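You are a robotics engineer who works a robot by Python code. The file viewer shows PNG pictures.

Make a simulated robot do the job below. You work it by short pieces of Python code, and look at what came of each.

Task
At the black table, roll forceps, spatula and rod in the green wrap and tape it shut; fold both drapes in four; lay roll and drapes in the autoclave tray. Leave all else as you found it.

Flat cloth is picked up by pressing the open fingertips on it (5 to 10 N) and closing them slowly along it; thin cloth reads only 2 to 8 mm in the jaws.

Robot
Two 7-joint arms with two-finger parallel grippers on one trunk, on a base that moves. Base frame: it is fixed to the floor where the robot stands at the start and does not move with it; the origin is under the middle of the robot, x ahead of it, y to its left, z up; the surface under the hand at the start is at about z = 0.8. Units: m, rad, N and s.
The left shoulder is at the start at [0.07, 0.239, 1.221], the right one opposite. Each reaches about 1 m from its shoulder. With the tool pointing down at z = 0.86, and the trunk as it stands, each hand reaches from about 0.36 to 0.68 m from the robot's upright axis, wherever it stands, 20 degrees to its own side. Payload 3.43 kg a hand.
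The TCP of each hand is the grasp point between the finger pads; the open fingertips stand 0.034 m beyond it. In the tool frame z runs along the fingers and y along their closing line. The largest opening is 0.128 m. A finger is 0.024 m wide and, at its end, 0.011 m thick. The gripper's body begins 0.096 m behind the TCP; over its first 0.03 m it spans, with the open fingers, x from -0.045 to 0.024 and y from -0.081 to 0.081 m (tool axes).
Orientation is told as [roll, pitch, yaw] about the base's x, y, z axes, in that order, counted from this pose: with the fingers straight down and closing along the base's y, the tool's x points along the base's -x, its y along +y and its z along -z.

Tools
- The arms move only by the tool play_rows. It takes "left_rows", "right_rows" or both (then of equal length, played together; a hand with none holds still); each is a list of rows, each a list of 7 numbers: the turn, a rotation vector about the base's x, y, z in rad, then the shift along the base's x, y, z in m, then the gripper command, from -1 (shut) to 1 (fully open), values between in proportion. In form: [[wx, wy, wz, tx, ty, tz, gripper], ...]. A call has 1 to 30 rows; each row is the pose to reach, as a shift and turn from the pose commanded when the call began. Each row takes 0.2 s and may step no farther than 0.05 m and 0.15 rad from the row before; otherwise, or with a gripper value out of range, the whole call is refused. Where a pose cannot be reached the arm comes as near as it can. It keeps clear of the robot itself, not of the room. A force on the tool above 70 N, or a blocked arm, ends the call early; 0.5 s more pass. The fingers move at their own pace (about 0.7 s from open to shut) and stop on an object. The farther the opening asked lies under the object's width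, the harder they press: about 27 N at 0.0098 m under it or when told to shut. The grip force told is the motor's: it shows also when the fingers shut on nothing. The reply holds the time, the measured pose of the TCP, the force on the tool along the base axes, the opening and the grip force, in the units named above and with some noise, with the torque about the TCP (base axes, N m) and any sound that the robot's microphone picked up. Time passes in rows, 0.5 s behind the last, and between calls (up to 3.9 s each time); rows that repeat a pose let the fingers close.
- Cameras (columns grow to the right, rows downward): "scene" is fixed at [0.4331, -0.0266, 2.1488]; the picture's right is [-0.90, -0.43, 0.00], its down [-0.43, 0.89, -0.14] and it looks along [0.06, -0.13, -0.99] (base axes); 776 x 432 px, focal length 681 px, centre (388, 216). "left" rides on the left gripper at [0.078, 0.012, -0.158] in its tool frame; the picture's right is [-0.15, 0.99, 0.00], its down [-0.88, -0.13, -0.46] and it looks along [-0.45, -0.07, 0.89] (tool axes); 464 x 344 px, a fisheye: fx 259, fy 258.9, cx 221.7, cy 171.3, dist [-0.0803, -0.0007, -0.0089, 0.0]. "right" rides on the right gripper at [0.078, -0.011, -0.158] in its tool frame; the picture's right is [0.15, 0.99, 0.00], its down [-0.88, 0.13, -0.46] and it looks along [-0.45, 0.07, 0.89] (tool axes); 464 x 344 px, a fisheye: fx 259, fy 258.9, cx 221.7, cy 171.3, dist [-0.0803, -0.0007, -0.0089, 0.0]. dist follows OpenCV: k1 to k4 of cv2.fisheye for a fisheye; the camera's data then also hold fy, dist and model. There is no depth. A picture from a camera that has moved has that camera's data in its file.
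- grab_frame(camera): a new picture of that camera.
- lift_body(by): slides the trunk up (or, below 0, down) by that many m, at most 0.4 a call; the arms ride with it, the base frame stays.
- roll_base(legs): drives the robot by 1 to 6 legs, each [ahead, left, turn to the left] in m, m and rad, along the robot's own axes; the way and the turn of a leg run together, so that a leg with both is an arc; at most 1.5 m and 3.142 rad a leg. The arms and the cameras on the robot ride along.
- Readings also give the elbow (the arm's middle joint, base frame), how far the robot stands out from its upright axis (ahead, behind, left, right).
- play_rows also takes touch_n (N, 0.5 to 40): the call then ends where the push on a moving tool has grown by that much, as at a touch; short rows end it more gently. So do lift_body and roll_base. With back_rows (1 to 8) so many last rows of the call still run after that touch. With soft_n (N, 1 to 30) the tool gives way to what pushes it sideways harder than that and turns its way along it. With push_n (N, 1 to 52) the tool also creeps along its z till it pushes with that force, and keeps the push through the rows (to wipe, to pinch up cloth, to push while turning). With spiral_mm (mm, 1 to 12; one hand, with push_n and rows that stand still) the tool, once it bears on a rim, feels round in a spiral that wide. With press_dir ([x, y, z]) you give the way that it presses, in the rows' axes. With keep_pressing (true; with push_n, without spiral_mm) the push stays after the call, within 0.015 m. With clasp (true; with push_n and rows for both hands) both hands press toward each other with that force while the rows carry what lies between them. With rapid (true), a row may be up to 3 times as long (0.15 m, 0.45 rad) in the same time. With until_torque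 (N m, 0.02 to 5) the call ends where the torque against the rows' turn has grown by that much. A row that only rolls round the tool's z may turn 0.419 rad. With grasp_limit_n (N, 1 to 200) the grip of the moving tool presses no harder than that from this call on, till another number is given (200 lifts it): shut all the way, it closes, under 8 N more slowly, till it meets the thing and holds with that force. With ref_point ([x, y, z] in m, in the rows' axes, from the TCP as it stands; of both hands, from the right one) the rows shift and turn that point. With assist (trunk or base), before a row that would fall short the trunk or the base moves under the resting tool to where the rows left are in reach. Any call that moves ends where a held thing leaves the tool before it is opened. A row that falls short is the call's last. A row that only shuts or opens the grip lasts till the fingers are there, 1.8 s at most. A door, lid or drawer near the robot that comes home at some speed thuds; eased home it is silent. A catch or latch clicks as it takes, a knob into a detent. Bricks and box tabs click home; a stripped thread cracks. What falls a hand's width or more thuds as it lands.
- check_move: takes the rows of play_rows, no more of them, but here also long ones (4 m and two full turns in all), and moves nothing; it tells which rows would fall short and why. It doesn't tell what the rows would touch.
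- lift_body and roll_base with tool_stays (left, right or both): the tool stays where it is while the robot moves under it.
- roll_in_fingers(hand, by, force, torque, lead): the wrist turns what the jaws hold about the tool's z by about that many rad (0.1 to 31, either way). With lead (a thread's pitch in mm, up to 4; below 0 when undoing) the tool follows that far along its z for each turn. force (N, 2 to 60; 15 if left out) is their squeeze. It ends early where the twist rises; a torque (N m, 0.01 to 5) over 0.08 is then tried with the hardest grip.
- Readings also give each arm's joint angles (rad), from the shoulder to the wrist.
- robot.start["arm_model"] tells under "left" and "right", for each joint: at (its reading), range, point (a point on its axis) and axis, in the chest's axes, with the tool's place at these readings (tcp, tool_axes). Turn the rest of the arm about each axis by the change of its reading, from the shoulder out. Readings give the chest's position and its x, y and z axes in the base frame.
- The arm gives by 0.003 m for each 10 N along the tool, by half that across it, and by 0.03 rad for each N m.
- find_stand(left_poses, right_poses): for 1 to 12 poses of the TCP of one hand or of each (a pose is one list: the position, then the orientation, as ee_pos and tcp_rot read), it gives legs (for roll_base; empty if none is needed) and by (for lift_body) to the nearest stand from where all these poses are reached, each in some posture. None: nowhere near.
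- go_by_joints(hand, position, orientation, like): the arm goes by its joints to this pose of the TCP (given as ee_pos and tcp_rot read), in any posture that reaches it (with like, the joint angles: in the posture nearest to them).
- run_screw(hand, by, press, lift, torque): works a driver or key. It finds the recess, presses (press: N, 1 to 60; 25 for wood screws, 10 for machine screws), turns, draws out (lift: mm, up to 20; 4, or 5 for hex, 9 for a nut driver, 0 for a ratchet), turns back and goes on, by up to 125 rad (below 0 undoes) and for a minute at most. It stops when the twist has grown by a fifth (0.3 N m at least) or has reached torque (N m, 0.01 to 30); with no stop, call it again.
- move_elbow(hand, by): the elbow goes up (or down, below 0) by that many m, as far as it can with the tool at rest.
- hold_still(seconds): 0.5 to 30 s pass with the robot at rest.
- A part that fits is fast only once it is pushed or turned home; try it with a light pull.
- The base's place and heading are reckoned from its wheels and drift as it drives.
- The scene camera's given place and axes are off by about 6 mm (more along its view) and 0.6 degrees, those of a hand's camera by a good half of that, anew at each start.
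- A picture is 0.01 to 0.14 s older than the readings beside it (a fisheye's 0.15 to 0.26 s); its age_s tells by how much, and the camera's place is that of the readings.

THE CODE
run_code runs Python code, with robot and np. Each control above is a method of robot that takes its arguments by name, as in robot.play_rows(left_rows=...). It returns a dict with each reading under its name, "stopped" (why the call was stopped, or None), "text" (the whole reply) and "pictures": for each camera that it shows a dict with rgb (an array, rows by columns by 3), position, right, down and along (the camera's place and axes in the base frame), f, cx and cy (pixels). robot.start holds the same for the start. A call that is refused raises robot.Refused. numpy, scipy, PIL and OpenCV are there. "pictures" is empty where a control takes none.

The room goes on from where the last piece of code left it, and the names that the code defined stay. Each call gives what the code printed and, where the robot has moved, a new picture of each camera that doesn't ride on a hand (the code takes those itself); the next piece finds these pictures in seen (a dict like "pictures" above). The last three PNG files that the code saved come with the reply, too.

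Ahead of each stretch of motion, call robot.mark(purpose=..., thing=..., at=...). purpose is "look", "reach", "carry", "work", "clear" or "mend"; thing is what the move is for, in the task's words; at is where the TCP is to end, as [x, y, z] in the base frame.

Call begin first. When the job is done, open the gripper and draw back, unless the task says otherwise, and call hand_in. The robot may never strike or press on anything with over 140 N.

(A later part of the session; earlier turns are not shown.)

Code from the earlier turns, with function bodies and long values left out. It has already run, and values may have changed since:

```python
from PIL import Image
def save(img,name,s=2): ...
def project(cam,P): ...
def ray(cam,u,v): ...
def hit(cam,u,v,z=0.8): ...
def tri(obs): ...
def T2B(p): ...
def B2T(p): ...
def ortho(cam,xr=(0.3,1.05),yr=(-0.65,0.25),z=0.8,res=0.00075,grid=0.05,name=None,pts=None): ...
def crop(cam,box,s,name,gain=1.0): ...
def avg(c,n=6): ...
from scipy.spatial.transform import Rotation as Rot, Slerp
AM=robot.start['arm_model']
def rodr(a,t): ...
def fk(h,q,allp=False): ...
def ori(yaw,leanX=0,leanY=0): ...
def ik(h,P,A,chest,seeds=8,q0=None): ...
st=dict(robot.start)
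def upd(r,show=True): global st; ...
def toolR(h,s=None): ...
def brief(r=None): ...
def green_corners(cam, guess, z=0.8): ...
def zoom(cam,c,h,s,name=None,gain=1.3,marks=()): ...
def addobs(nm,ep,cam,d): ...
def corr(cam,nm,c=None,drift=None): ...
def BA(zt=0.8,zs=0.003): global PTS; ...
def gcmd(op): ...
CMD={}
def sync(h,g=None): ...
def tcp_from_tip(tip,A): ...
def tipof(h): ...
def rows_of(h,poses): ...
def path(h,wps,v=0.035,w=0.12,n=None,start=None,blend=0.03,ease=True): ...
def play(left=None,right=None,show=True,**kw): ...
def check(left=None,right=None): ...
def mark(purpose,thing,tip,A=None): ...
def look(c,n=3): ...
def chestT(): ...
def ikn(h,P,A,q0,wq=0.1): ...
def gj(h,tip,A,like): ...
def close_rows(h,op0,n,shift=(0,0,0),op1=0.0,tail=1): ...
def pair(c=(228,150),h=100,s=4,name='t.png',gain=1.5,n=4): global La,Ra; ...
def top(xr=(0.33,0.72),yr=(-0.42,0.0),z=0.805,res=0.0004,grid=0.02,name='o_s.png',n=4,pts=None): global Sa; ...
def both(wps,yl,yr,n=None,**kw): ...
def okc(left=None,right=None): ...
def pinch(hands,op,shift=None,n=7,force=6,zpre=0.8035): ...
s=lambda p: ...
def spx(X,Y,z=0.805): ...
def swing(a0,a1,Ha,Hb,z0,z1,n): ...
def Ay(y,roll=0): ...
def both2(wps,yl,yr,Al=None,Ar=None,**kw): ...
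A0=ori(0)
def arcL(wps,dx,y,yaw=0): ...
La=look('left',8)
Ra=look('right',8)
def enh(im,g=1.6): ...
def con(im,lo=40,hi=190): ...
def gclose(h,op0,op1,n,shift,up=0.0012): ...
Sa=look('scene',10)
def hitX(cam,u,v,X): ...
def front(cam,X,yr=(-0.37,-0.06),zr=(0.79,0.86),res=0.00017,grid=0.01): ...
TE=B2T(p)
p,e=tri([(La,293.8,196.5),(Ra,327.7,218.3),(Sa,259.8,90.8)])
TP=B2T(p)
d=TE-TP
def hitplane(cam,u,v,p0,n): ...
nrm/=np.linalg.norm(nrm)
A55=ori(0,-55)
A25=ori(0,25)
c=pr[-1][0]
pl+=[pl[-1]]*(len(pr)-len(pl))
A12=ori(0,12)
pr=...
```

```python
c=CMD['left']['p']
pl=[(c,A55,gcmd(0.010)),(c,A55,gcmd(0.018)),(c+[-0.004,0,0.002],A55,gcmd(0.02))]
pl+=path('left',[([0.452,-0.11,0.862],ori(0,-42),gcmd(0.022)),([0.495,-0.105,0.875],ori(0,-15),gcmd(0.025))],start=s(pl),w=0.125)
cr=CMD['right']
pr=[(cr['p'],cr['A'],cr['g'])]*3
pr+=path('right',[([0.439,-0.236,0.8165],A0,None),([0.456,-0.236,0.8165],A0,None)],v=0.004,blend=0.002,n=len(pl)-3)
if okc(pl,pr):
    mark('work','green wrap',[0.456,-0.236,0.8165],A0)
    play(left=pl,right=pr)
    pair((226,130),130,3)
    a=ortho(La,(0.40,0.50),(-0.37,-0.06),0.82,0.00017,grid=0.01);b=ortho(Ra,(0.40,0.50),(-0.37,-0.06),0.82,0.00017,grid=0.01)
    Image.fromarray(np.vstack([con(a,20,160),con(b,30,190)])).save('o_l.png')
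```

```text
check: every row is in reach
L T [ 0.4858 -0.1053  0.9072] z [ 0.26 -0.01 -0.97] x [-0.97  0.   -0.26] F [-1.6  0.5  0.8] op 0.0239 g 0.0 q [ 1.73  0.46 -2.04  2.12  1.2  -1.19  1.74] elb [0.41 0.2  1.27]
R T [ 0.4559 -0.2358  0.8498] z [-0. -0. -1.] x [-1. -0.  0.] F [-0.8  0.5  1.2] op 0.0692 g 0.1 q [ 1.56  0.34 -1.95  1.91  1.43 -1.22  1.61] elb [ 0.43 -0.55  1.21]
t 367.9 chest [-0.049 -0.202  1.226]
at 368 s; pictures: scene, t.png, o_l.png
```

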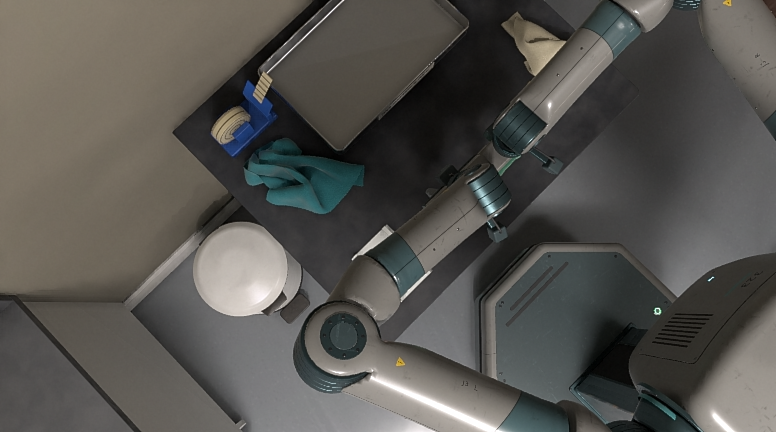

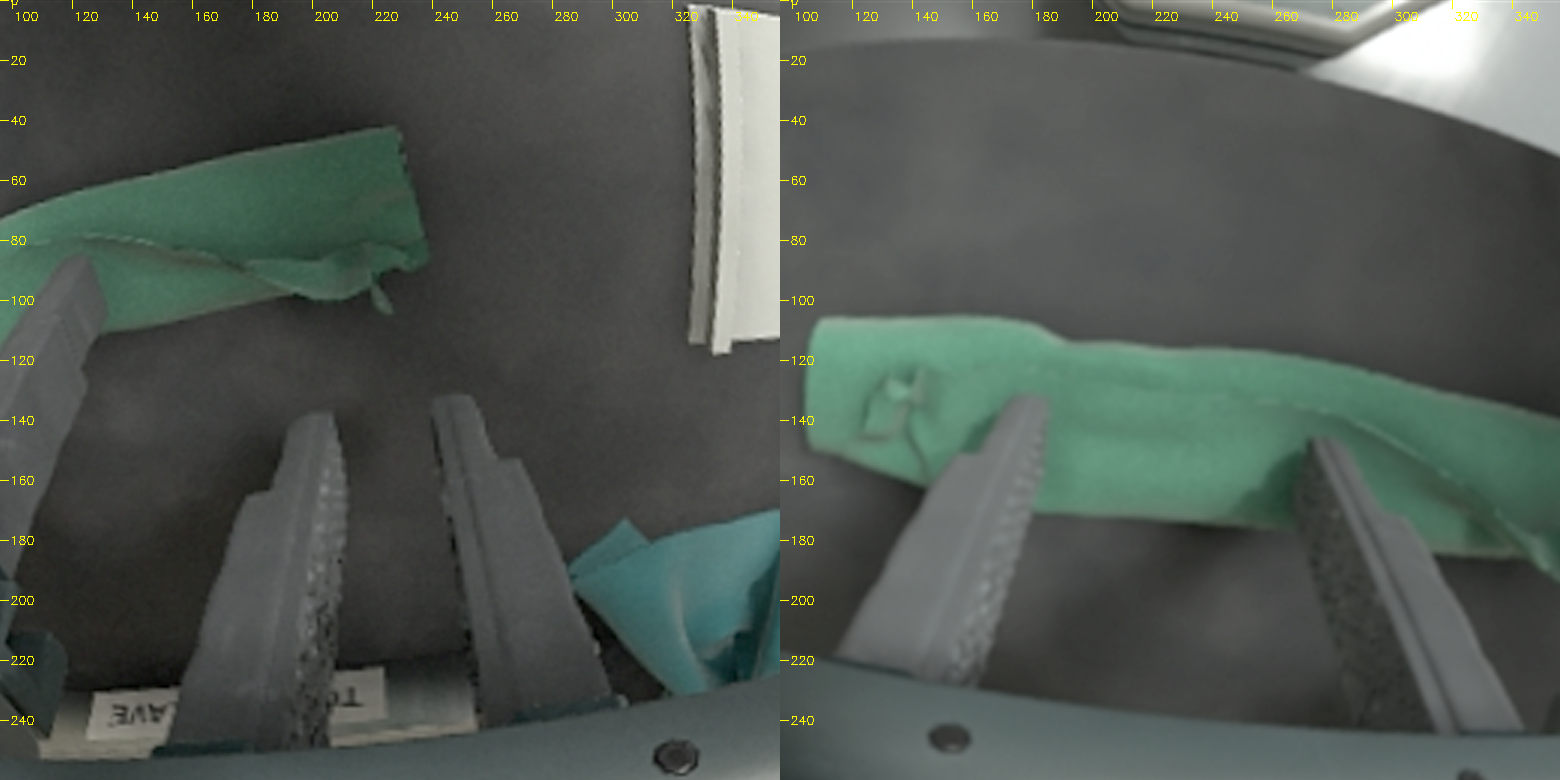

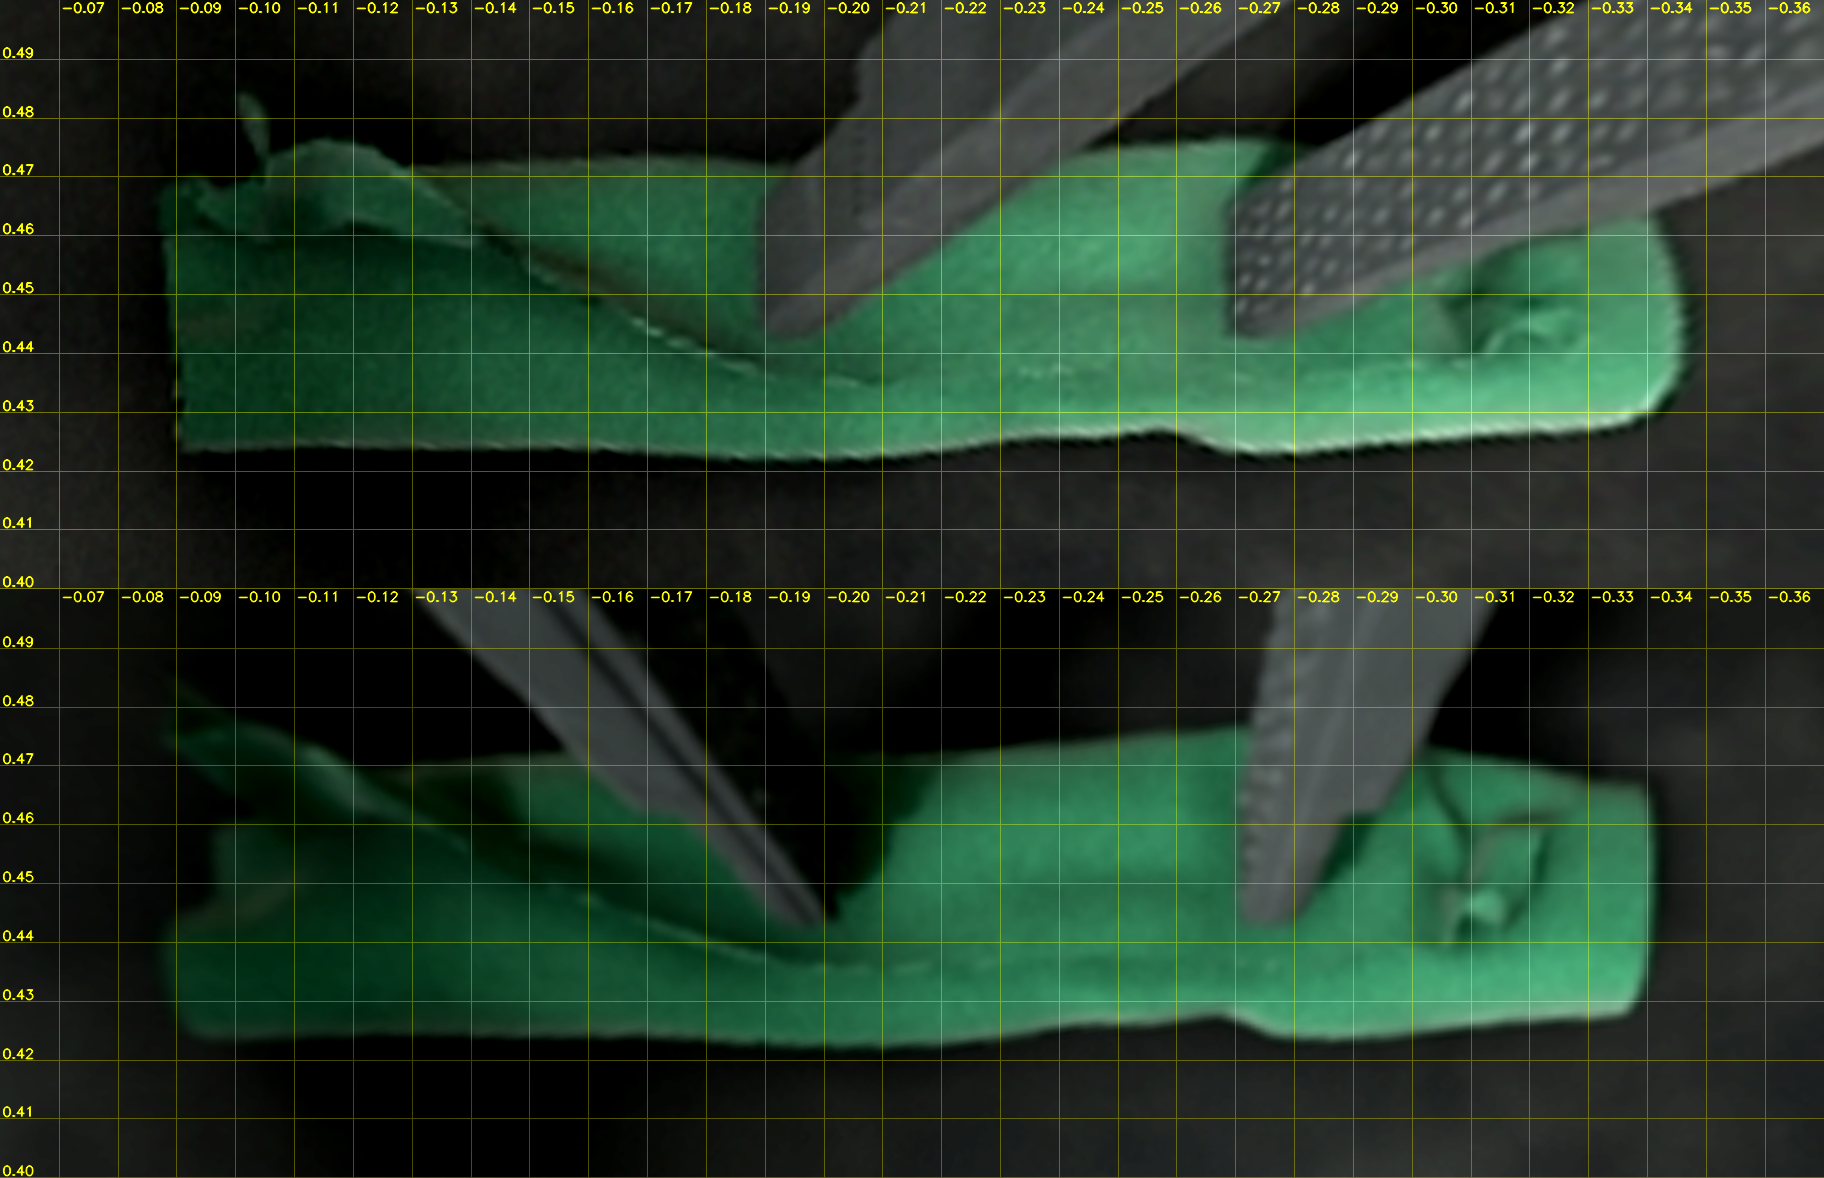

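```python
for ly in (24,28,33):
    As=ori(0,0,ly)
    pl=path('left',[([0.502,-0.118,0.836],As,gcmd(0.004)),([0.49,-0.122,0.8275],As,None),([0.45,-0.122,0.8275],As,None),([0.442,-0.122,0.823],As,None),([0.442,-0.122,0.818],As,None)],v=0.011,w=0.13,blend=0.005)
    ok=okc(pl)
    if ok: break
print(ly)
if ok:
    mark('work','green wrap',[0.442,-0.122,0.818],As)
    play(left=pl)
    pair((226,130),130,3)
```

```text
check: every row is in reach
24
L T [ 0.442  -0.108   0.8483] z [-0.01 -0.41 -0.91] x [-1.  0.  0.] F [-0.3 -0.   1.7] op 0.0042 g 0.1 q [ 1.53  0.69 -1.99  2.06  1.41 -0.78  1.36] elb [0.36 0.29 1.2 ]
R T [ 0.456  -0.2356  0.8498] z [-0. -0. -1.] x [-1. -0.  0.] F [-0.6  0.6  1. ] op 0.0692 g 0.0 q [ 1.56  0.34 -1.95  1.92  1.43 -1.22  1.61] elb [ 0.43 -0.55  1.21]
t 371.6 chest [-0.049 -0.202  1.225]
at 372 s; pictures: scene, t.png
```

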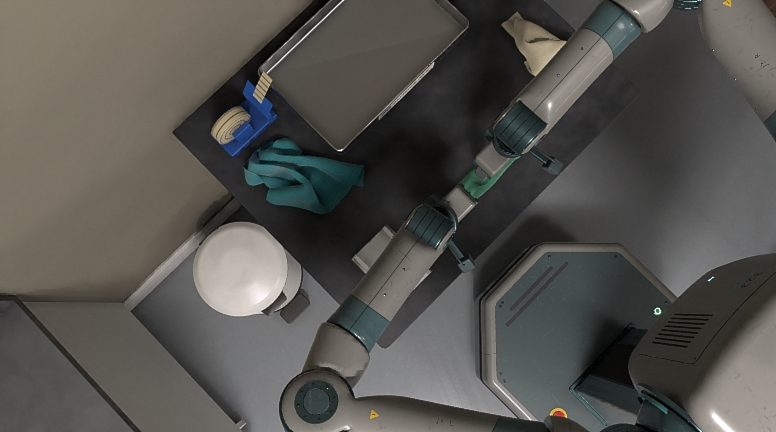

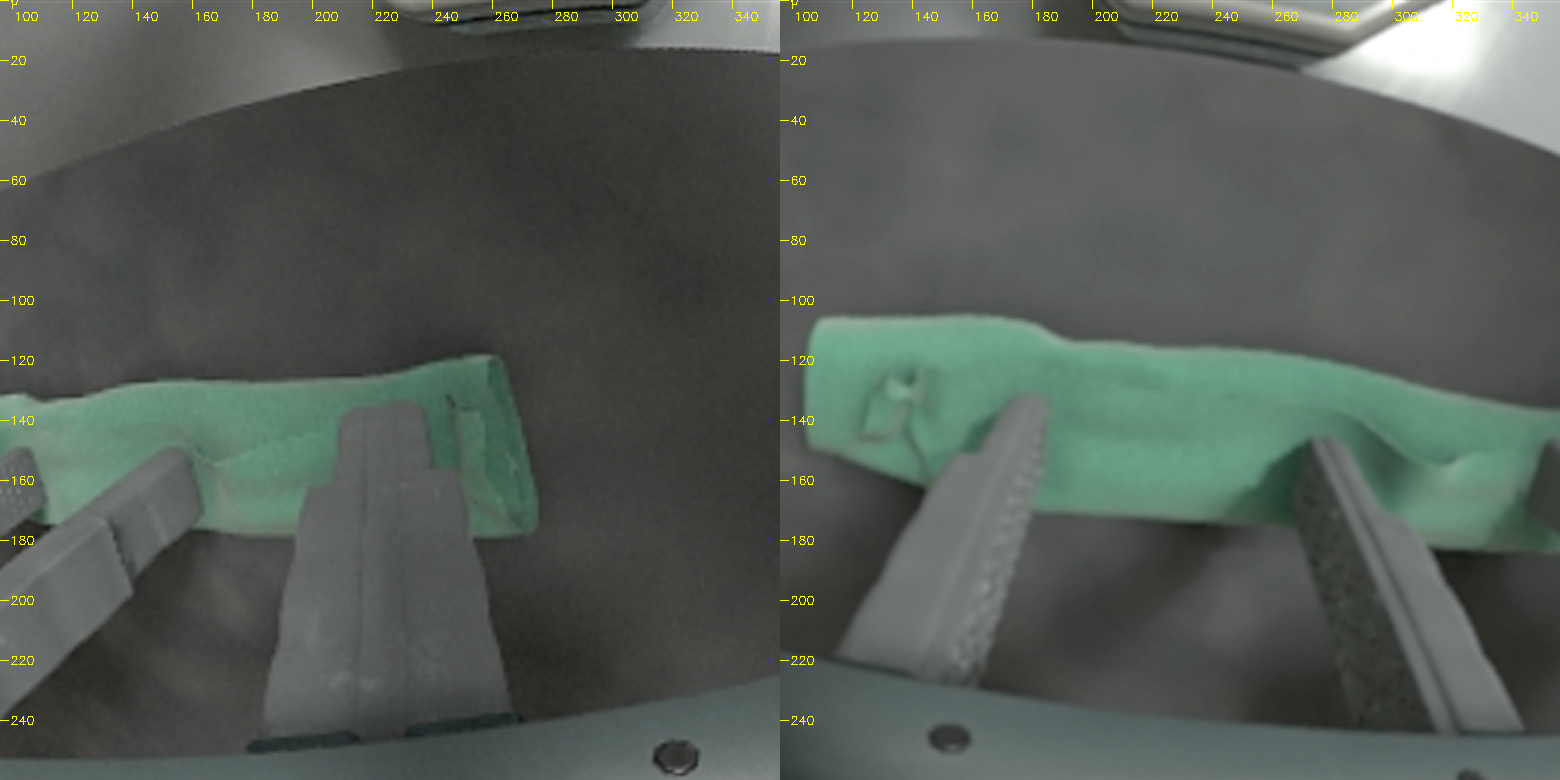

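```python
e1=(TP-TE);e1[0]=0;e1/=np.linalg.norm(e1)
def Atape(e1,side,a):
    a=np.radians(a);z=np.cos(a)*e1+np.sin(a)*side;x=-np.cos(a)*side+np.sin(a)*e1
    return np.stack([x,np.cross(z,x),z],1)
TE[0]=0.8642
G=TE+0.015*e1
def Aplace(p,a):
    p=np.radians(p);return Atape(np.array([np.cos(p),0,-np.sin(p)]),np.array([0,-1.,0]),a)
for a in (20,25,30,35):
    At=Atape(e1,np.array([1.,0,0]),a);pre=G-0.045*At[:,2]
    pl=path('left',[([0.445,-0.115,0.85],None,None),([0.60,-0.07,0.93],ori(0,-10,0),gcmd(0.02)),(pre-0.03*At[:,2],At,gcmd(0.03)),(pre,At,None)],v=0.04,w=0.13)
    pg=path('left',[(G,At,None),(G+[0,0.03,0.04],At,None)],start=s(pl),n=4)
    print(a,len(pl),okc(pl+pg))
    for p in (40,50,60):
        Ap=Aplace(p,a);q=ikn('left',tcp_from_tip(np.array([0.425,-0.225,0.85]),Ap),Ap) if False else None
```

```text
check: left hand would fall short: row 14, 15, 16, 17, 18, 19, 20 (row 14: the arm is stretched; short by 0.005 m and 0.017 rad; no clear posture reaches the last pose from here; it does with the base 0.1 m ahead and 0.0 to the left; it does with the tool turned by [-0.14, -0.401, -0.314] rad about the base axes; with assist the robot looks for a place from which the rows are in reach)
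20 16 False
check: every row is in reach
25 15 True
check: every row is in reach
30 15 True
check: every row is in reach
35 16 True
at 372 s; pictures: scene
```

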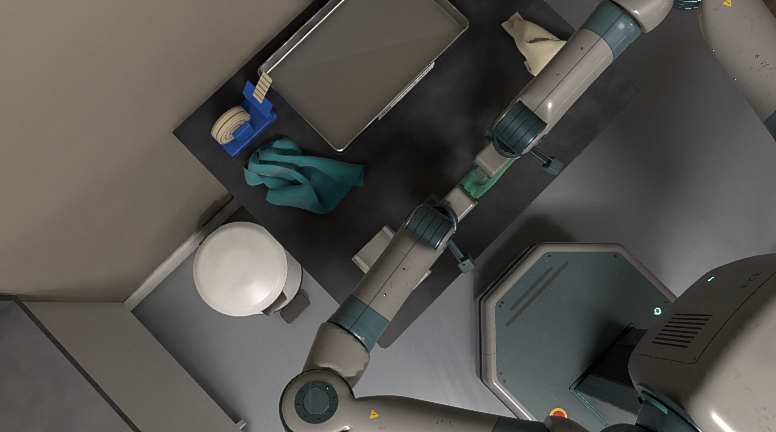

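```python
print(np.array(AM['left']['range']).round(2).tolist())
q0=np.array(st['left_joints']) if 'left_joints' in st else None
print([k for k in st.keys()])
def tryik(h,tip,A,q0):
    q,e,el=ikn(h,tcp_from_tip(np.array(tip),A),A,np.array(q0));return q.round(2),round(e,4),el.round(2)
for a in (25,30):
  for p,tip in ((55,(0.435,-0.228,0.865)),(45,(0.425,-0.228,0.85)),(38,(0.418,-0.228,0.835))):
    print(a,p,tryik('left',tip,Aplace(p,a),[1.6,0.4,-2.1,2.3,0.8,-1.2,0.8]))
```

```text
[[-1.15, 2.97], [-0.4, 2.57], [-2.57, 2.57], [0.03, 2.51], [-2.86, 2.86], [-2.01, 2.01], [-3.0, 3.0]]
['stopped', 'text', 'clock', 'left_ee_pos', 'left_tcp_rot', 'left_contact_force', 'left_wrist_torque', 'left_opening', 'left_gripper_force', 'left_joint angles', 'left_elbow', 'right_ee_pos', 'right_tcp_rot', 'right_contact_force', 'right_wrist_torque', 'right_opening', 'right_gripper_force', 'right_joint angles', 'right_elbow', 'trunk travel left (down, up)', 'robot x, y, heading', 'stands out', 'chest position', 'chest axes', 'pictures', 'arm_model', 'left_mean force', 'right_mean force', "left joints allow a turn about the tool's z of", 'stopped in row 8 (left hand)', "right joints allow a turn about the tool's z of", 'stopped in row 6 (left hand)']
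25 55 (array([ 1.27,  0.47, -1.81,  2.37,  0.39, -1.32,  0.34]), np.float64(0.0), array([0.39, 0.21, 1.1 ]))
25 45 (array([ 1.08,  0.46, -1.81,  2.4 ,  0.08, -1.46,  0.26]), np.float64(0.0), array([0.36, 0.21, 1.03]))
25 38 (array([ 0.89,  0.48, -1.76,  2.38, -0.16, -1.48,  0.12]), np.float64(0.0), array([0.32, 0.21, 0.97]))
30 55 (array([ 1.21,  0.54, -1.77,  2.37,  0.36, -1.2 ,  0.28]), np.float64(0.0), array([0.37, 0.24, 1.08]))
30 45 (array([ 1.05,  0.54, -1.78,  2.4 ,  0.04, -1.31,  0.21]), np.float64(0.0), array([0.34, 0.23, 1.03]))
30 38 (array([ 0.9 ,  0.55, -1.77,  2.38, -0.18, -1.32,  0.13]), np.float64(0.0), array([0.31, 0.24, 0.98]))
at 372 s; pictures: none, as the robot has not moved
```

```python
TA=28
At=Atape(e1,np.array([1.,0,0]),TA);pre=G-0.04*At[:,2]
pl=path('left',[([0.445,-0.115,0.85],None,None),([0.60,-0.07,0.93],ori(0,-10,0),gcmd(0.02)),(pre-0.03*At[:,2],At,gcmd(0.026)),(pre,At,None)],v=0.036,w=0.12)
if okc(pl):
    mark('reach','tape',G,At)
    play(left=pl)
    La=look('left',6);Sa=look('scene',4)
    mk=[project(La,T2B(p)) for p in (TE+[0.0125,0,0],TE-[0.0125,0,0],TP,G)]
    zoom(La,(226,140),70,8,'l.png',marks=mk)
```

```text
check: every row is in reach
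L T [ 0.8301 -0.0538  0.961 ] z [ 0.46  0.52 -0.71] x [-0.89  0.28 -0.37] F [-1.9  0.7  0.4] op 0.0251 g 0.1 q [ 1.63 -0.04 -2.16  0.73  1.25 -1.28  0.76] elb [ 0.44 -0.    1.23]
R T [ 0.456  -0.2364  0.8498] z [-0. -0. -1.] x [-1. -0.  0.] F [-0.7  0.8  1.2] op 0.0692 g 0.1 q [ 1.56  0.34 -1.95  1.92  1.42 -1.22  1.61] elb [ 0.43 -0.55  1.21]
t 375.4 chest [-0.048 -0.203  1.225]
at 375 s; pictures: scene, l.png
```

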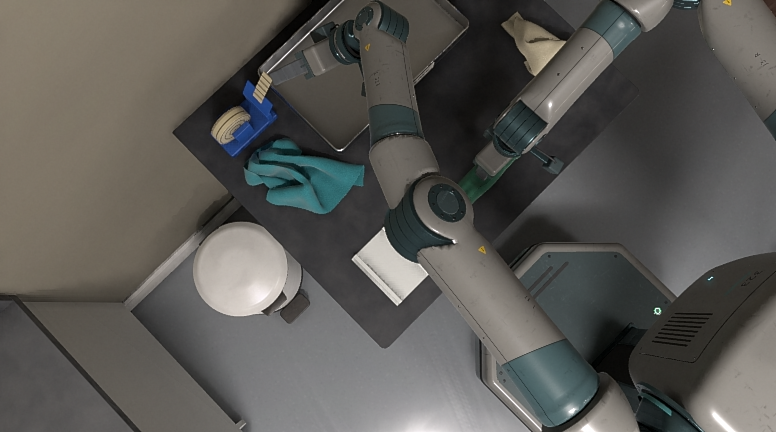

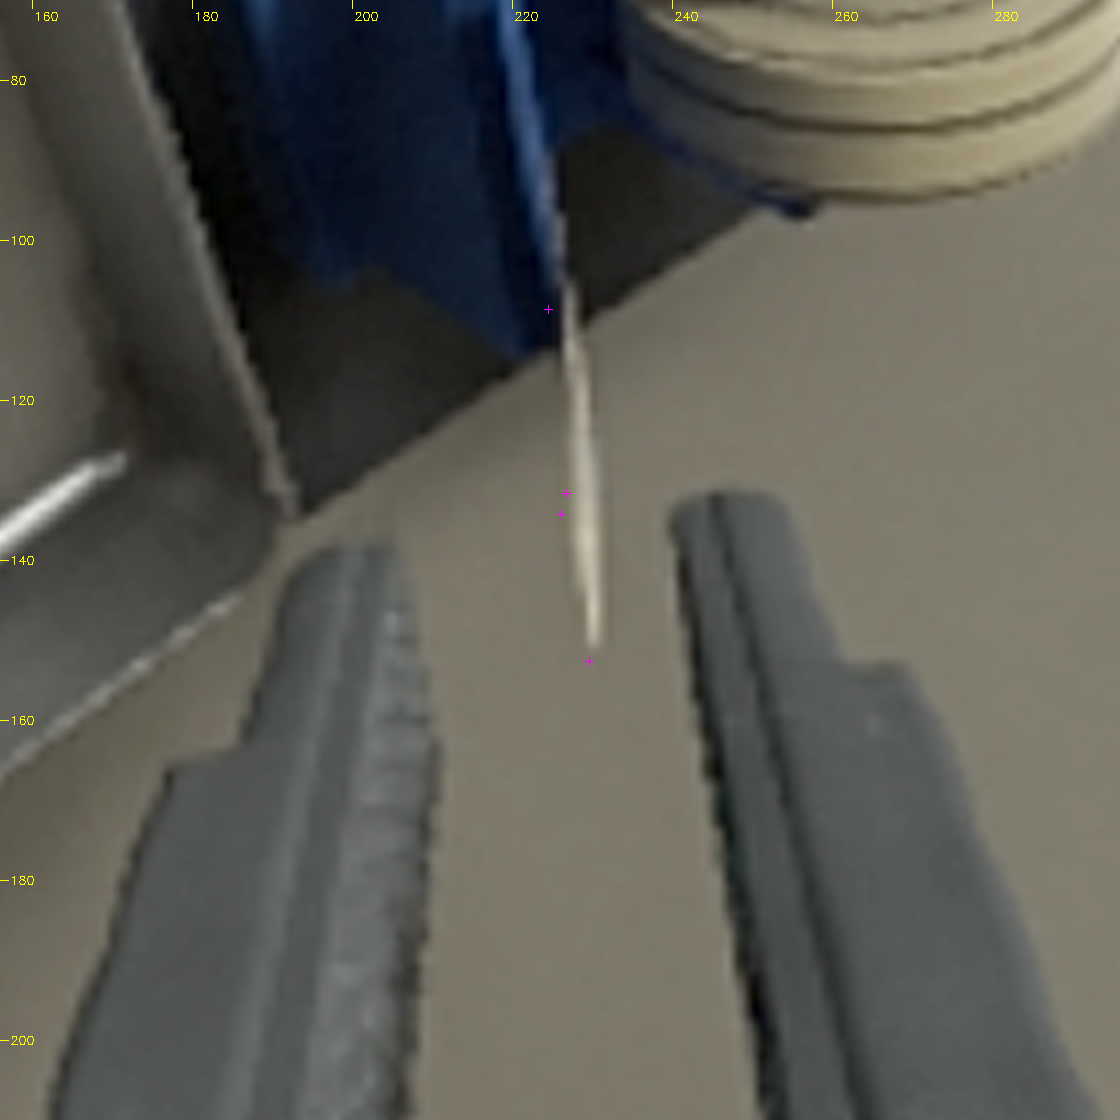

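```python
G2=G+0.0016*At[:,1]
pl=path('left',[(G2,At,gcmd(0.022))],v=0.012)
c=pl[-1][0]
pl+=[(c,At,gcmd(0.012)),(c,At,gcmd(0.005)),(c,At,-1),(c,At,-1)]
play(left=pl)
La=look('left',6);Sa=look('scene',6)
Image.fromarray(np.hstack([zoom(La,(226,130),60,7),zoom(Sa,(262,88),30,14)])).save('l.png')
```

```text
L T [ 0.8498 -0.0314  0.9326] z [ 0.46  0.53 -0.71] x [-0.89  0.28 -0.37] F [-2.3  1.3  0.3] op 0.0015 g 27.3 q [ 1.53 -0.08 -2.15  0.52  1.24 -1.22  0.64] elb [ 0.44 -0.02  1.19]
R T [ 0.4561 -0.2362  0.8498] z [-0. -0. -1.] x [-1. -0.  0.] F [-0.7  0.6  1.3] op 0.0692 g 0.1 q [ 1.56  0.34 -1.95  1.92  1.42 -1.22  1.61] elb [ 0.43 -0.55  1.21]
t 378.6 chest [-0.048 -0.203  1.225]
at 379 s; pictures: scene, l.png
```

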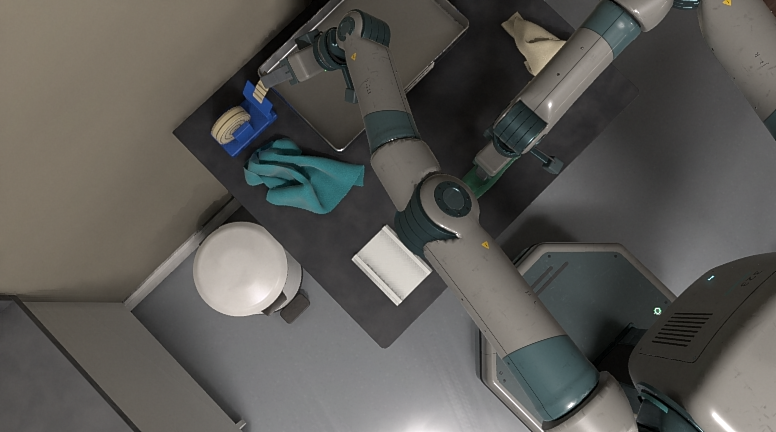

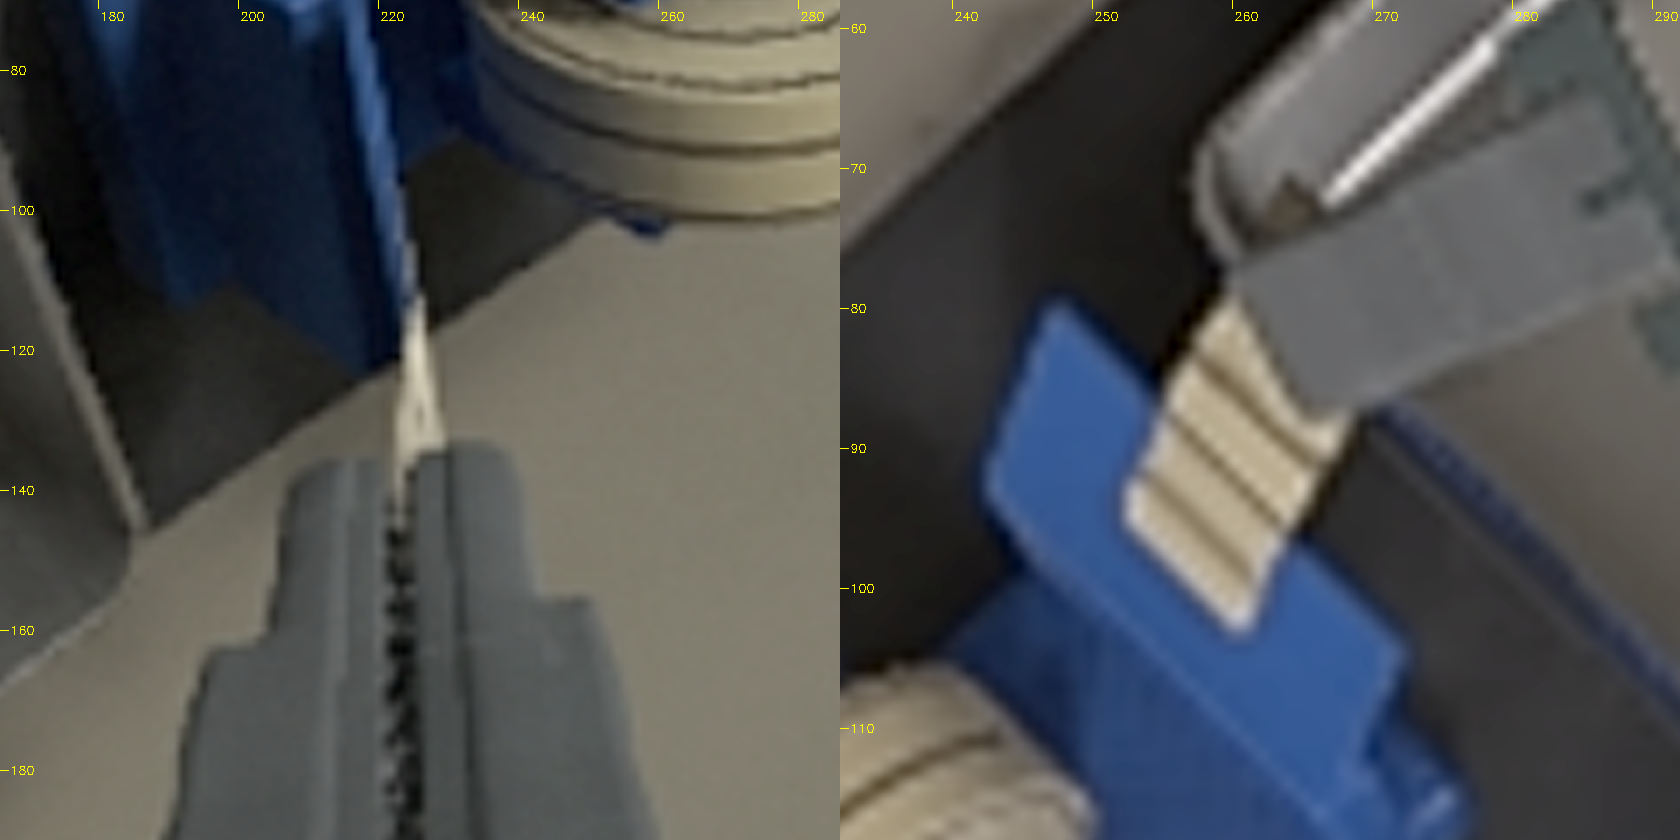

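```python
uu=-e1;ww=At[:,1]
def tp(u,w): return G2+(u-0.034)*uu+w*ww
Rx=lambda d: rodr([1,0,0],-np.radians(d))
pl=path('left',[(tp(0.030,0.012),Rx(7)@At,None),(tp(0.021,0.026),Rx(15)@At,None),(tp(0.020,0.040),Rx(20)@At,None),(tp(0.032,0.056),Rx(22)@At,None)],v=0.008,blend=0.005)
print([p[0].round(3) for p in pl][-1],(Rx(22)@At)[:,2])
if okc(pl):
    mark('work','tape',tp(0.032,0.056),Rx(22)@At)
    play(left=pl,touch_n=7)
    La=look('left',6);Sa=look('scene',6)
    Image.fromarray(np.hstack([zoom(La,(226,120),70,6),zoom(Sa,(250,100),42,10)])).save('l.png')
```

```text
[0.848 0.026 0.971] [ 0.46947156  0.22585502 -0.85357247]
check: every row is in reach
L T [0.8483 0.0256 0.9703] z [ 0.47  0.23 -0.86] x [-0.88  0.12 -0.45] F [-1.6  0.7  0.6] op 0.0015 g 27.0 q [ 1.65  0.25 -1.99  0.86  1.37 -1.07  0.68] elb [0.44 0.12 1.25]
R T [ 0.456  -0.236   0.8498] z [-0. -0. -1.] x [-1. -0.  0.] F [-0.6  0.4  1.2] op 0.0692 g 0.1 q [ 1.56  0.34 -1.95  1.92  1.42 -1.22  1.61] elb [ 0.43 -0.55  1.21]
t 382.3 chest [-0.048 -0.202  1.228]
at 382 s; pictures: scene, l.png
```

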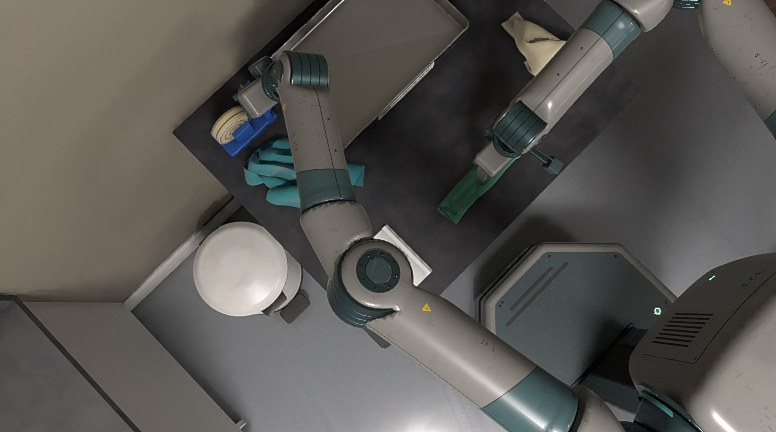

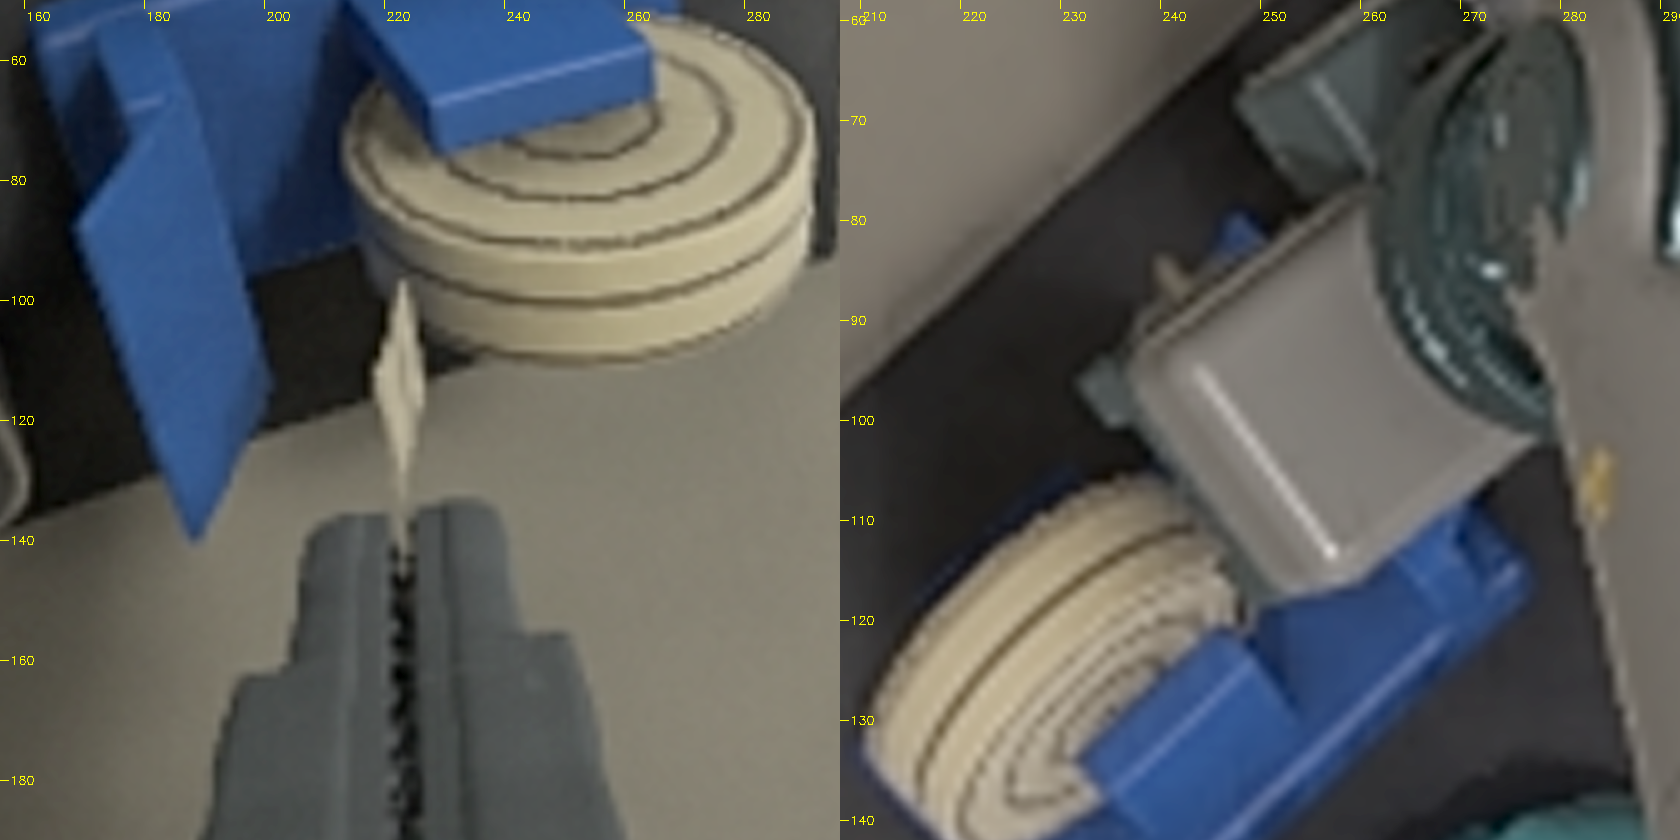

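```python
Ap=Aplace(42,TA);Am=Aplace(75,TA)
pl=path('left',[([0.83,0.02,0.975],None,None),([0.62,-0.06,0.98],Rot.from_matrix([CMD['left']['A'],Am]).mean().as_matrix(),None),([0.46,-0.13,0.945],Am,None),([0.41,-0.20,0.895],Aplace(50,TA),None),([0.418,-0.232,0.875],Ap,None)],v=0.036,w=0.115)
pr=path('right',[([0.457,-0.236,0.8215],A25,None)],n=8)
pr+=[pr[-1]]*(len(pl)-len(pr))
pe=path('left',[([0.42,-0.232,0.832],Aplace(38,TA),None)],start=s(pl),n=3)
print(len(pl))
if okc(pl+pe,pr+[pr[-1]]*3):
    mark('carry','tape',[0.418,-0.232,0.875],Ap)
    play(left=pl,right=pr)
    pair((226,120),110,4)
    top((0.36,0.52),(-0.38,-0.06),z=0.83,res=0.0002,n=6)
```

```text
26
check: left hand would fall short: row 22 (row 22: joint 4 at its end (1 is at the shoulder); short by 0.007 m and 0.035 rad; another posture of the arm reaches the last pose; with assist the robot looks for a place from which the rows are in reach)
at 382 s; pictures: scene
```

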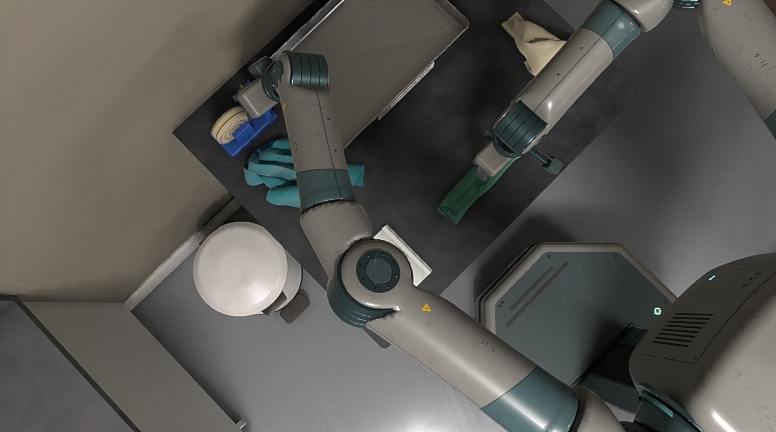

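```python
Ap=Aplace(43,TA)
pl=path('left',[([0.83,0.02,0.975],None,None),([0.62,-0.06,0.98],Rot.from_matrix([CMD['left']['A'],Am]).mean().as_matrix(),None),([0.45,-0.14,0.94],Am,None),([0.413,-0.222,0.892],Aplace(60,TA),None),([0.419,-0.234,0.872],Ap,None)],v=0.036,w=0.115,blend=0.02)
pr=path('right',[([0.457,-0.236,0.8215],A25,None)],n=8)
pr+=[pr[-1]]*(len(pl)-len(pr))
pe=path('left',[([0.42,-0.232,0.832],Aplace(38,TA),None)],start=s(pl),n=3)
print(len(pl))
if okc(pl+pe,pr+[pr[-1]]*3):
    mark('carry','tape',[0.419,-0.234,0.872],Ap)
    play(left=pl,right=pr)
    pair((226,120),110,4)
    top((0.36,0.52),(-0.38,-0.06),z=0.83,res=0.0002,n=6)
```

```text
26
check: every row is in reach
L T [ 0.3968 -0.2183  0.8916] z [ 0.65 -0.47 -0.6 ] x [ 0.34  0.88 -0.32] F [-2.1  0.9  3.1] op 0.0015 g 27.2 q [ 1.36  0.37 -2.11  2.46  0.02 -1.44  0.58] elb [0.41 0.17 1.13]
R T [ 0.4714 -0.2361  0.8518] z [-0.42 -0.   -0.91] x [-0.91 -0.    0.42] F [0.2 0.5 0.3] op 0.0692 g 0.0 q [ 1.48  0.28 -1.86  1.5   1.91 -1.41  1.15] elb [ 0.44 -0.53  1.18]
t 388.0 chest [-0.049 -0.202  1.226]
at 388 s; pictures: scene, t.png, o_s.png
```

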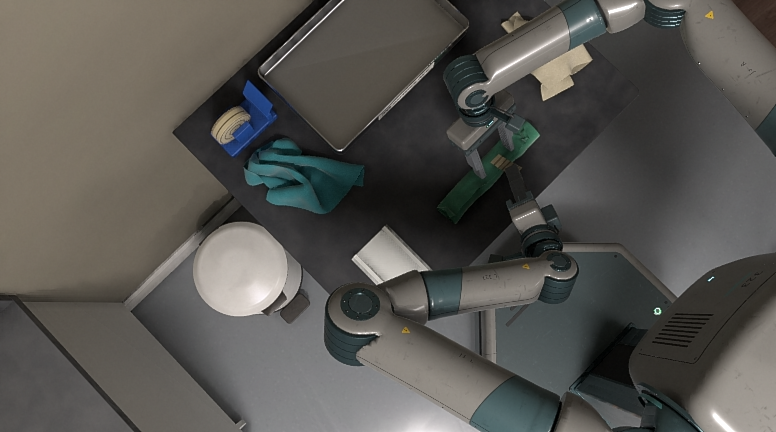

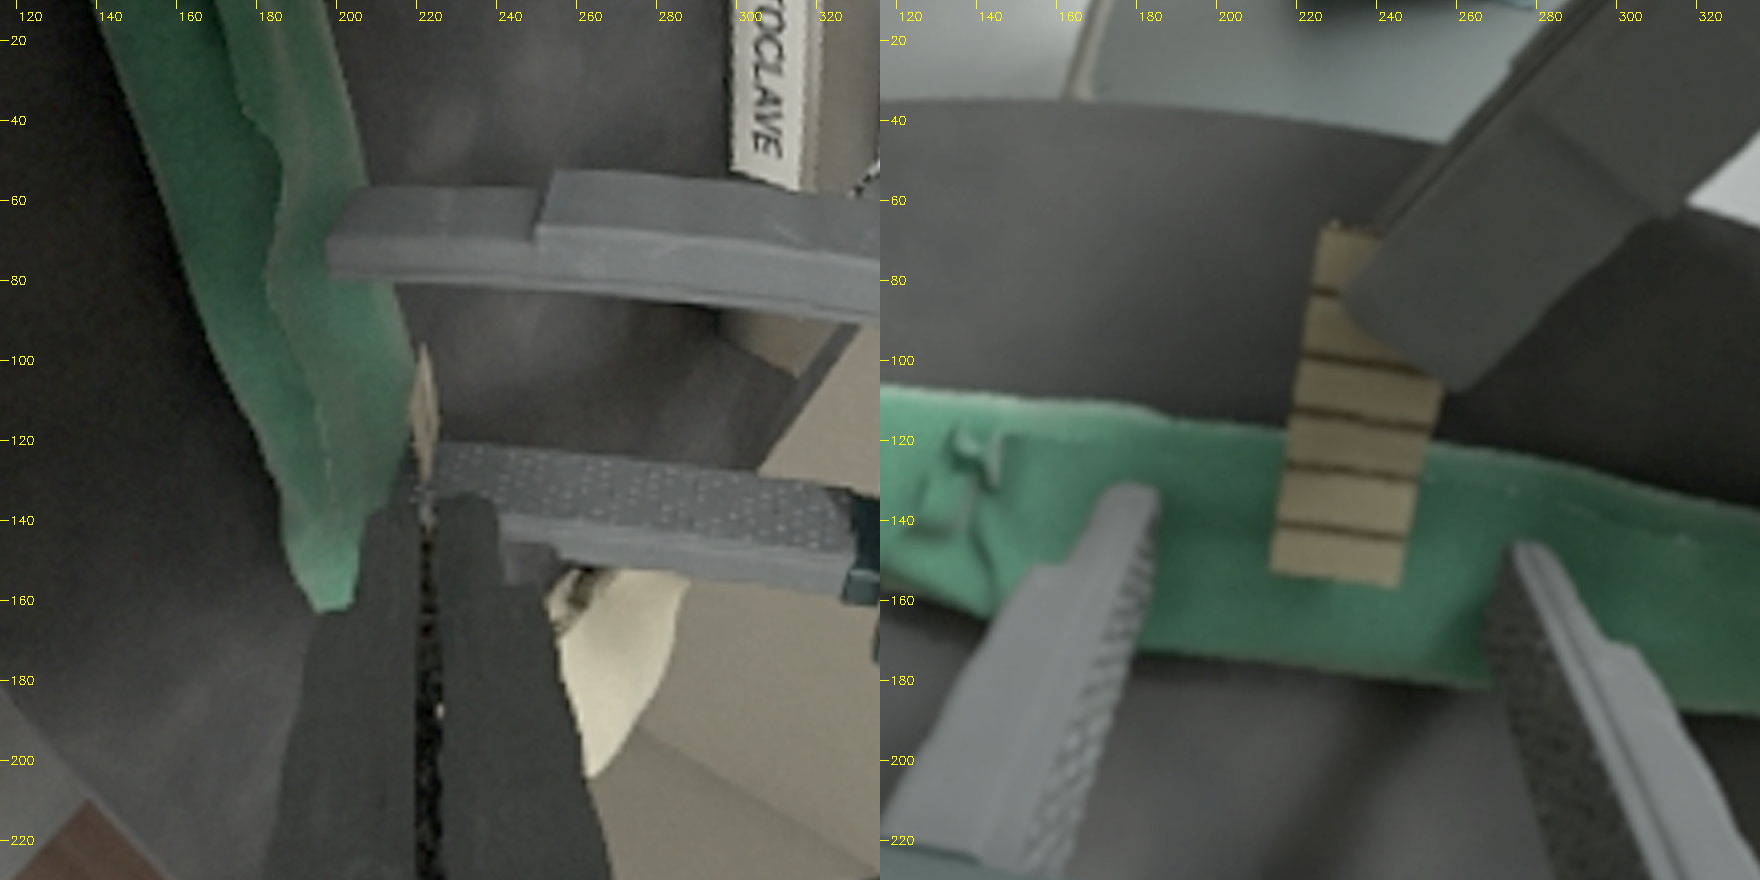

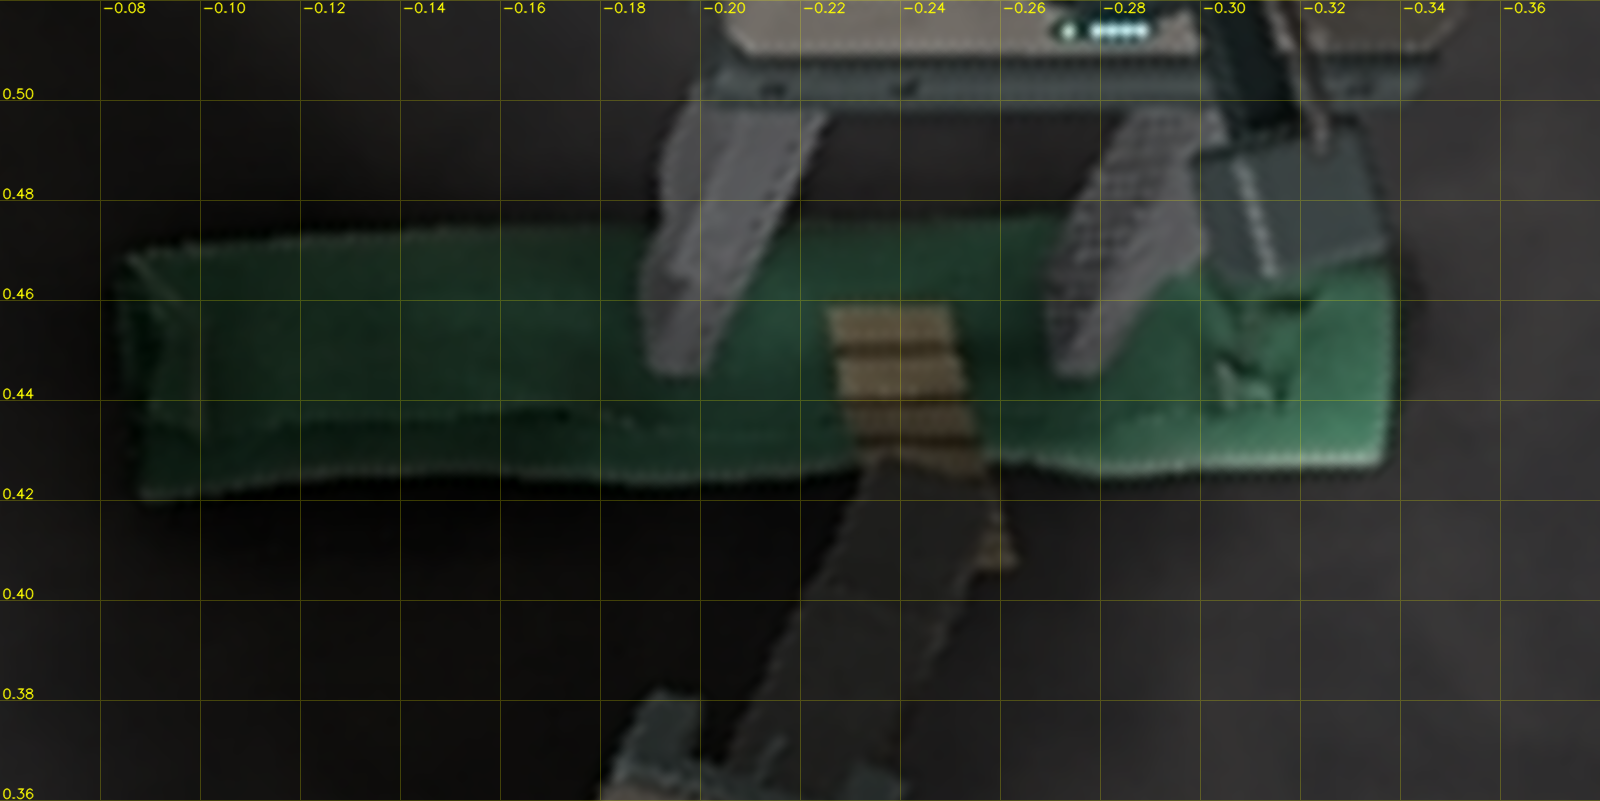

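```python
Ap=Aplace(38,TA)
pl=path('left',[([0.4345,-0.232,0.857],Aplace(40,TA),None),([0.432,-0.232,0.846],Ap,None),([0.4265,-0.232,0.835],Ap,None)],v=0.007,blend=0.004)
if okc(pl):
    mark('work','tape',[0.4265,-0.232,0.835],Ap)
    play(left=pl)
    pair((226,130),70,6)
```

```text
check: every row is in reach
L T [ 0.4028 -0.216   0.8529] z [ 0.69 -0.47 -0.55] x [ 0.37  0.88 -0.29] F [-2.6  1.1  3.6] op 0.0015 g 26.4 q [ 1.28  0.37 -2.19  2.37 -0.17 -1.45  0.57] elb [0.4  0.17 1.09]
R T [ 0.4714 -0.2361  0.8517] z [-0.42 -0.   -0.91] x [-0.91 -0.    0.42] F [0.1 0.8 0.6] op 0.0692 g 0.0 q [ 1.48  0.28 -1.86  1.5   1.91 -1.41  1.15] elb [ 0.44 -0.53  1.18]
t 390.1 chest [-0.049 -0.202  1.226]
at 390 s; pictures: scene, t.png
```

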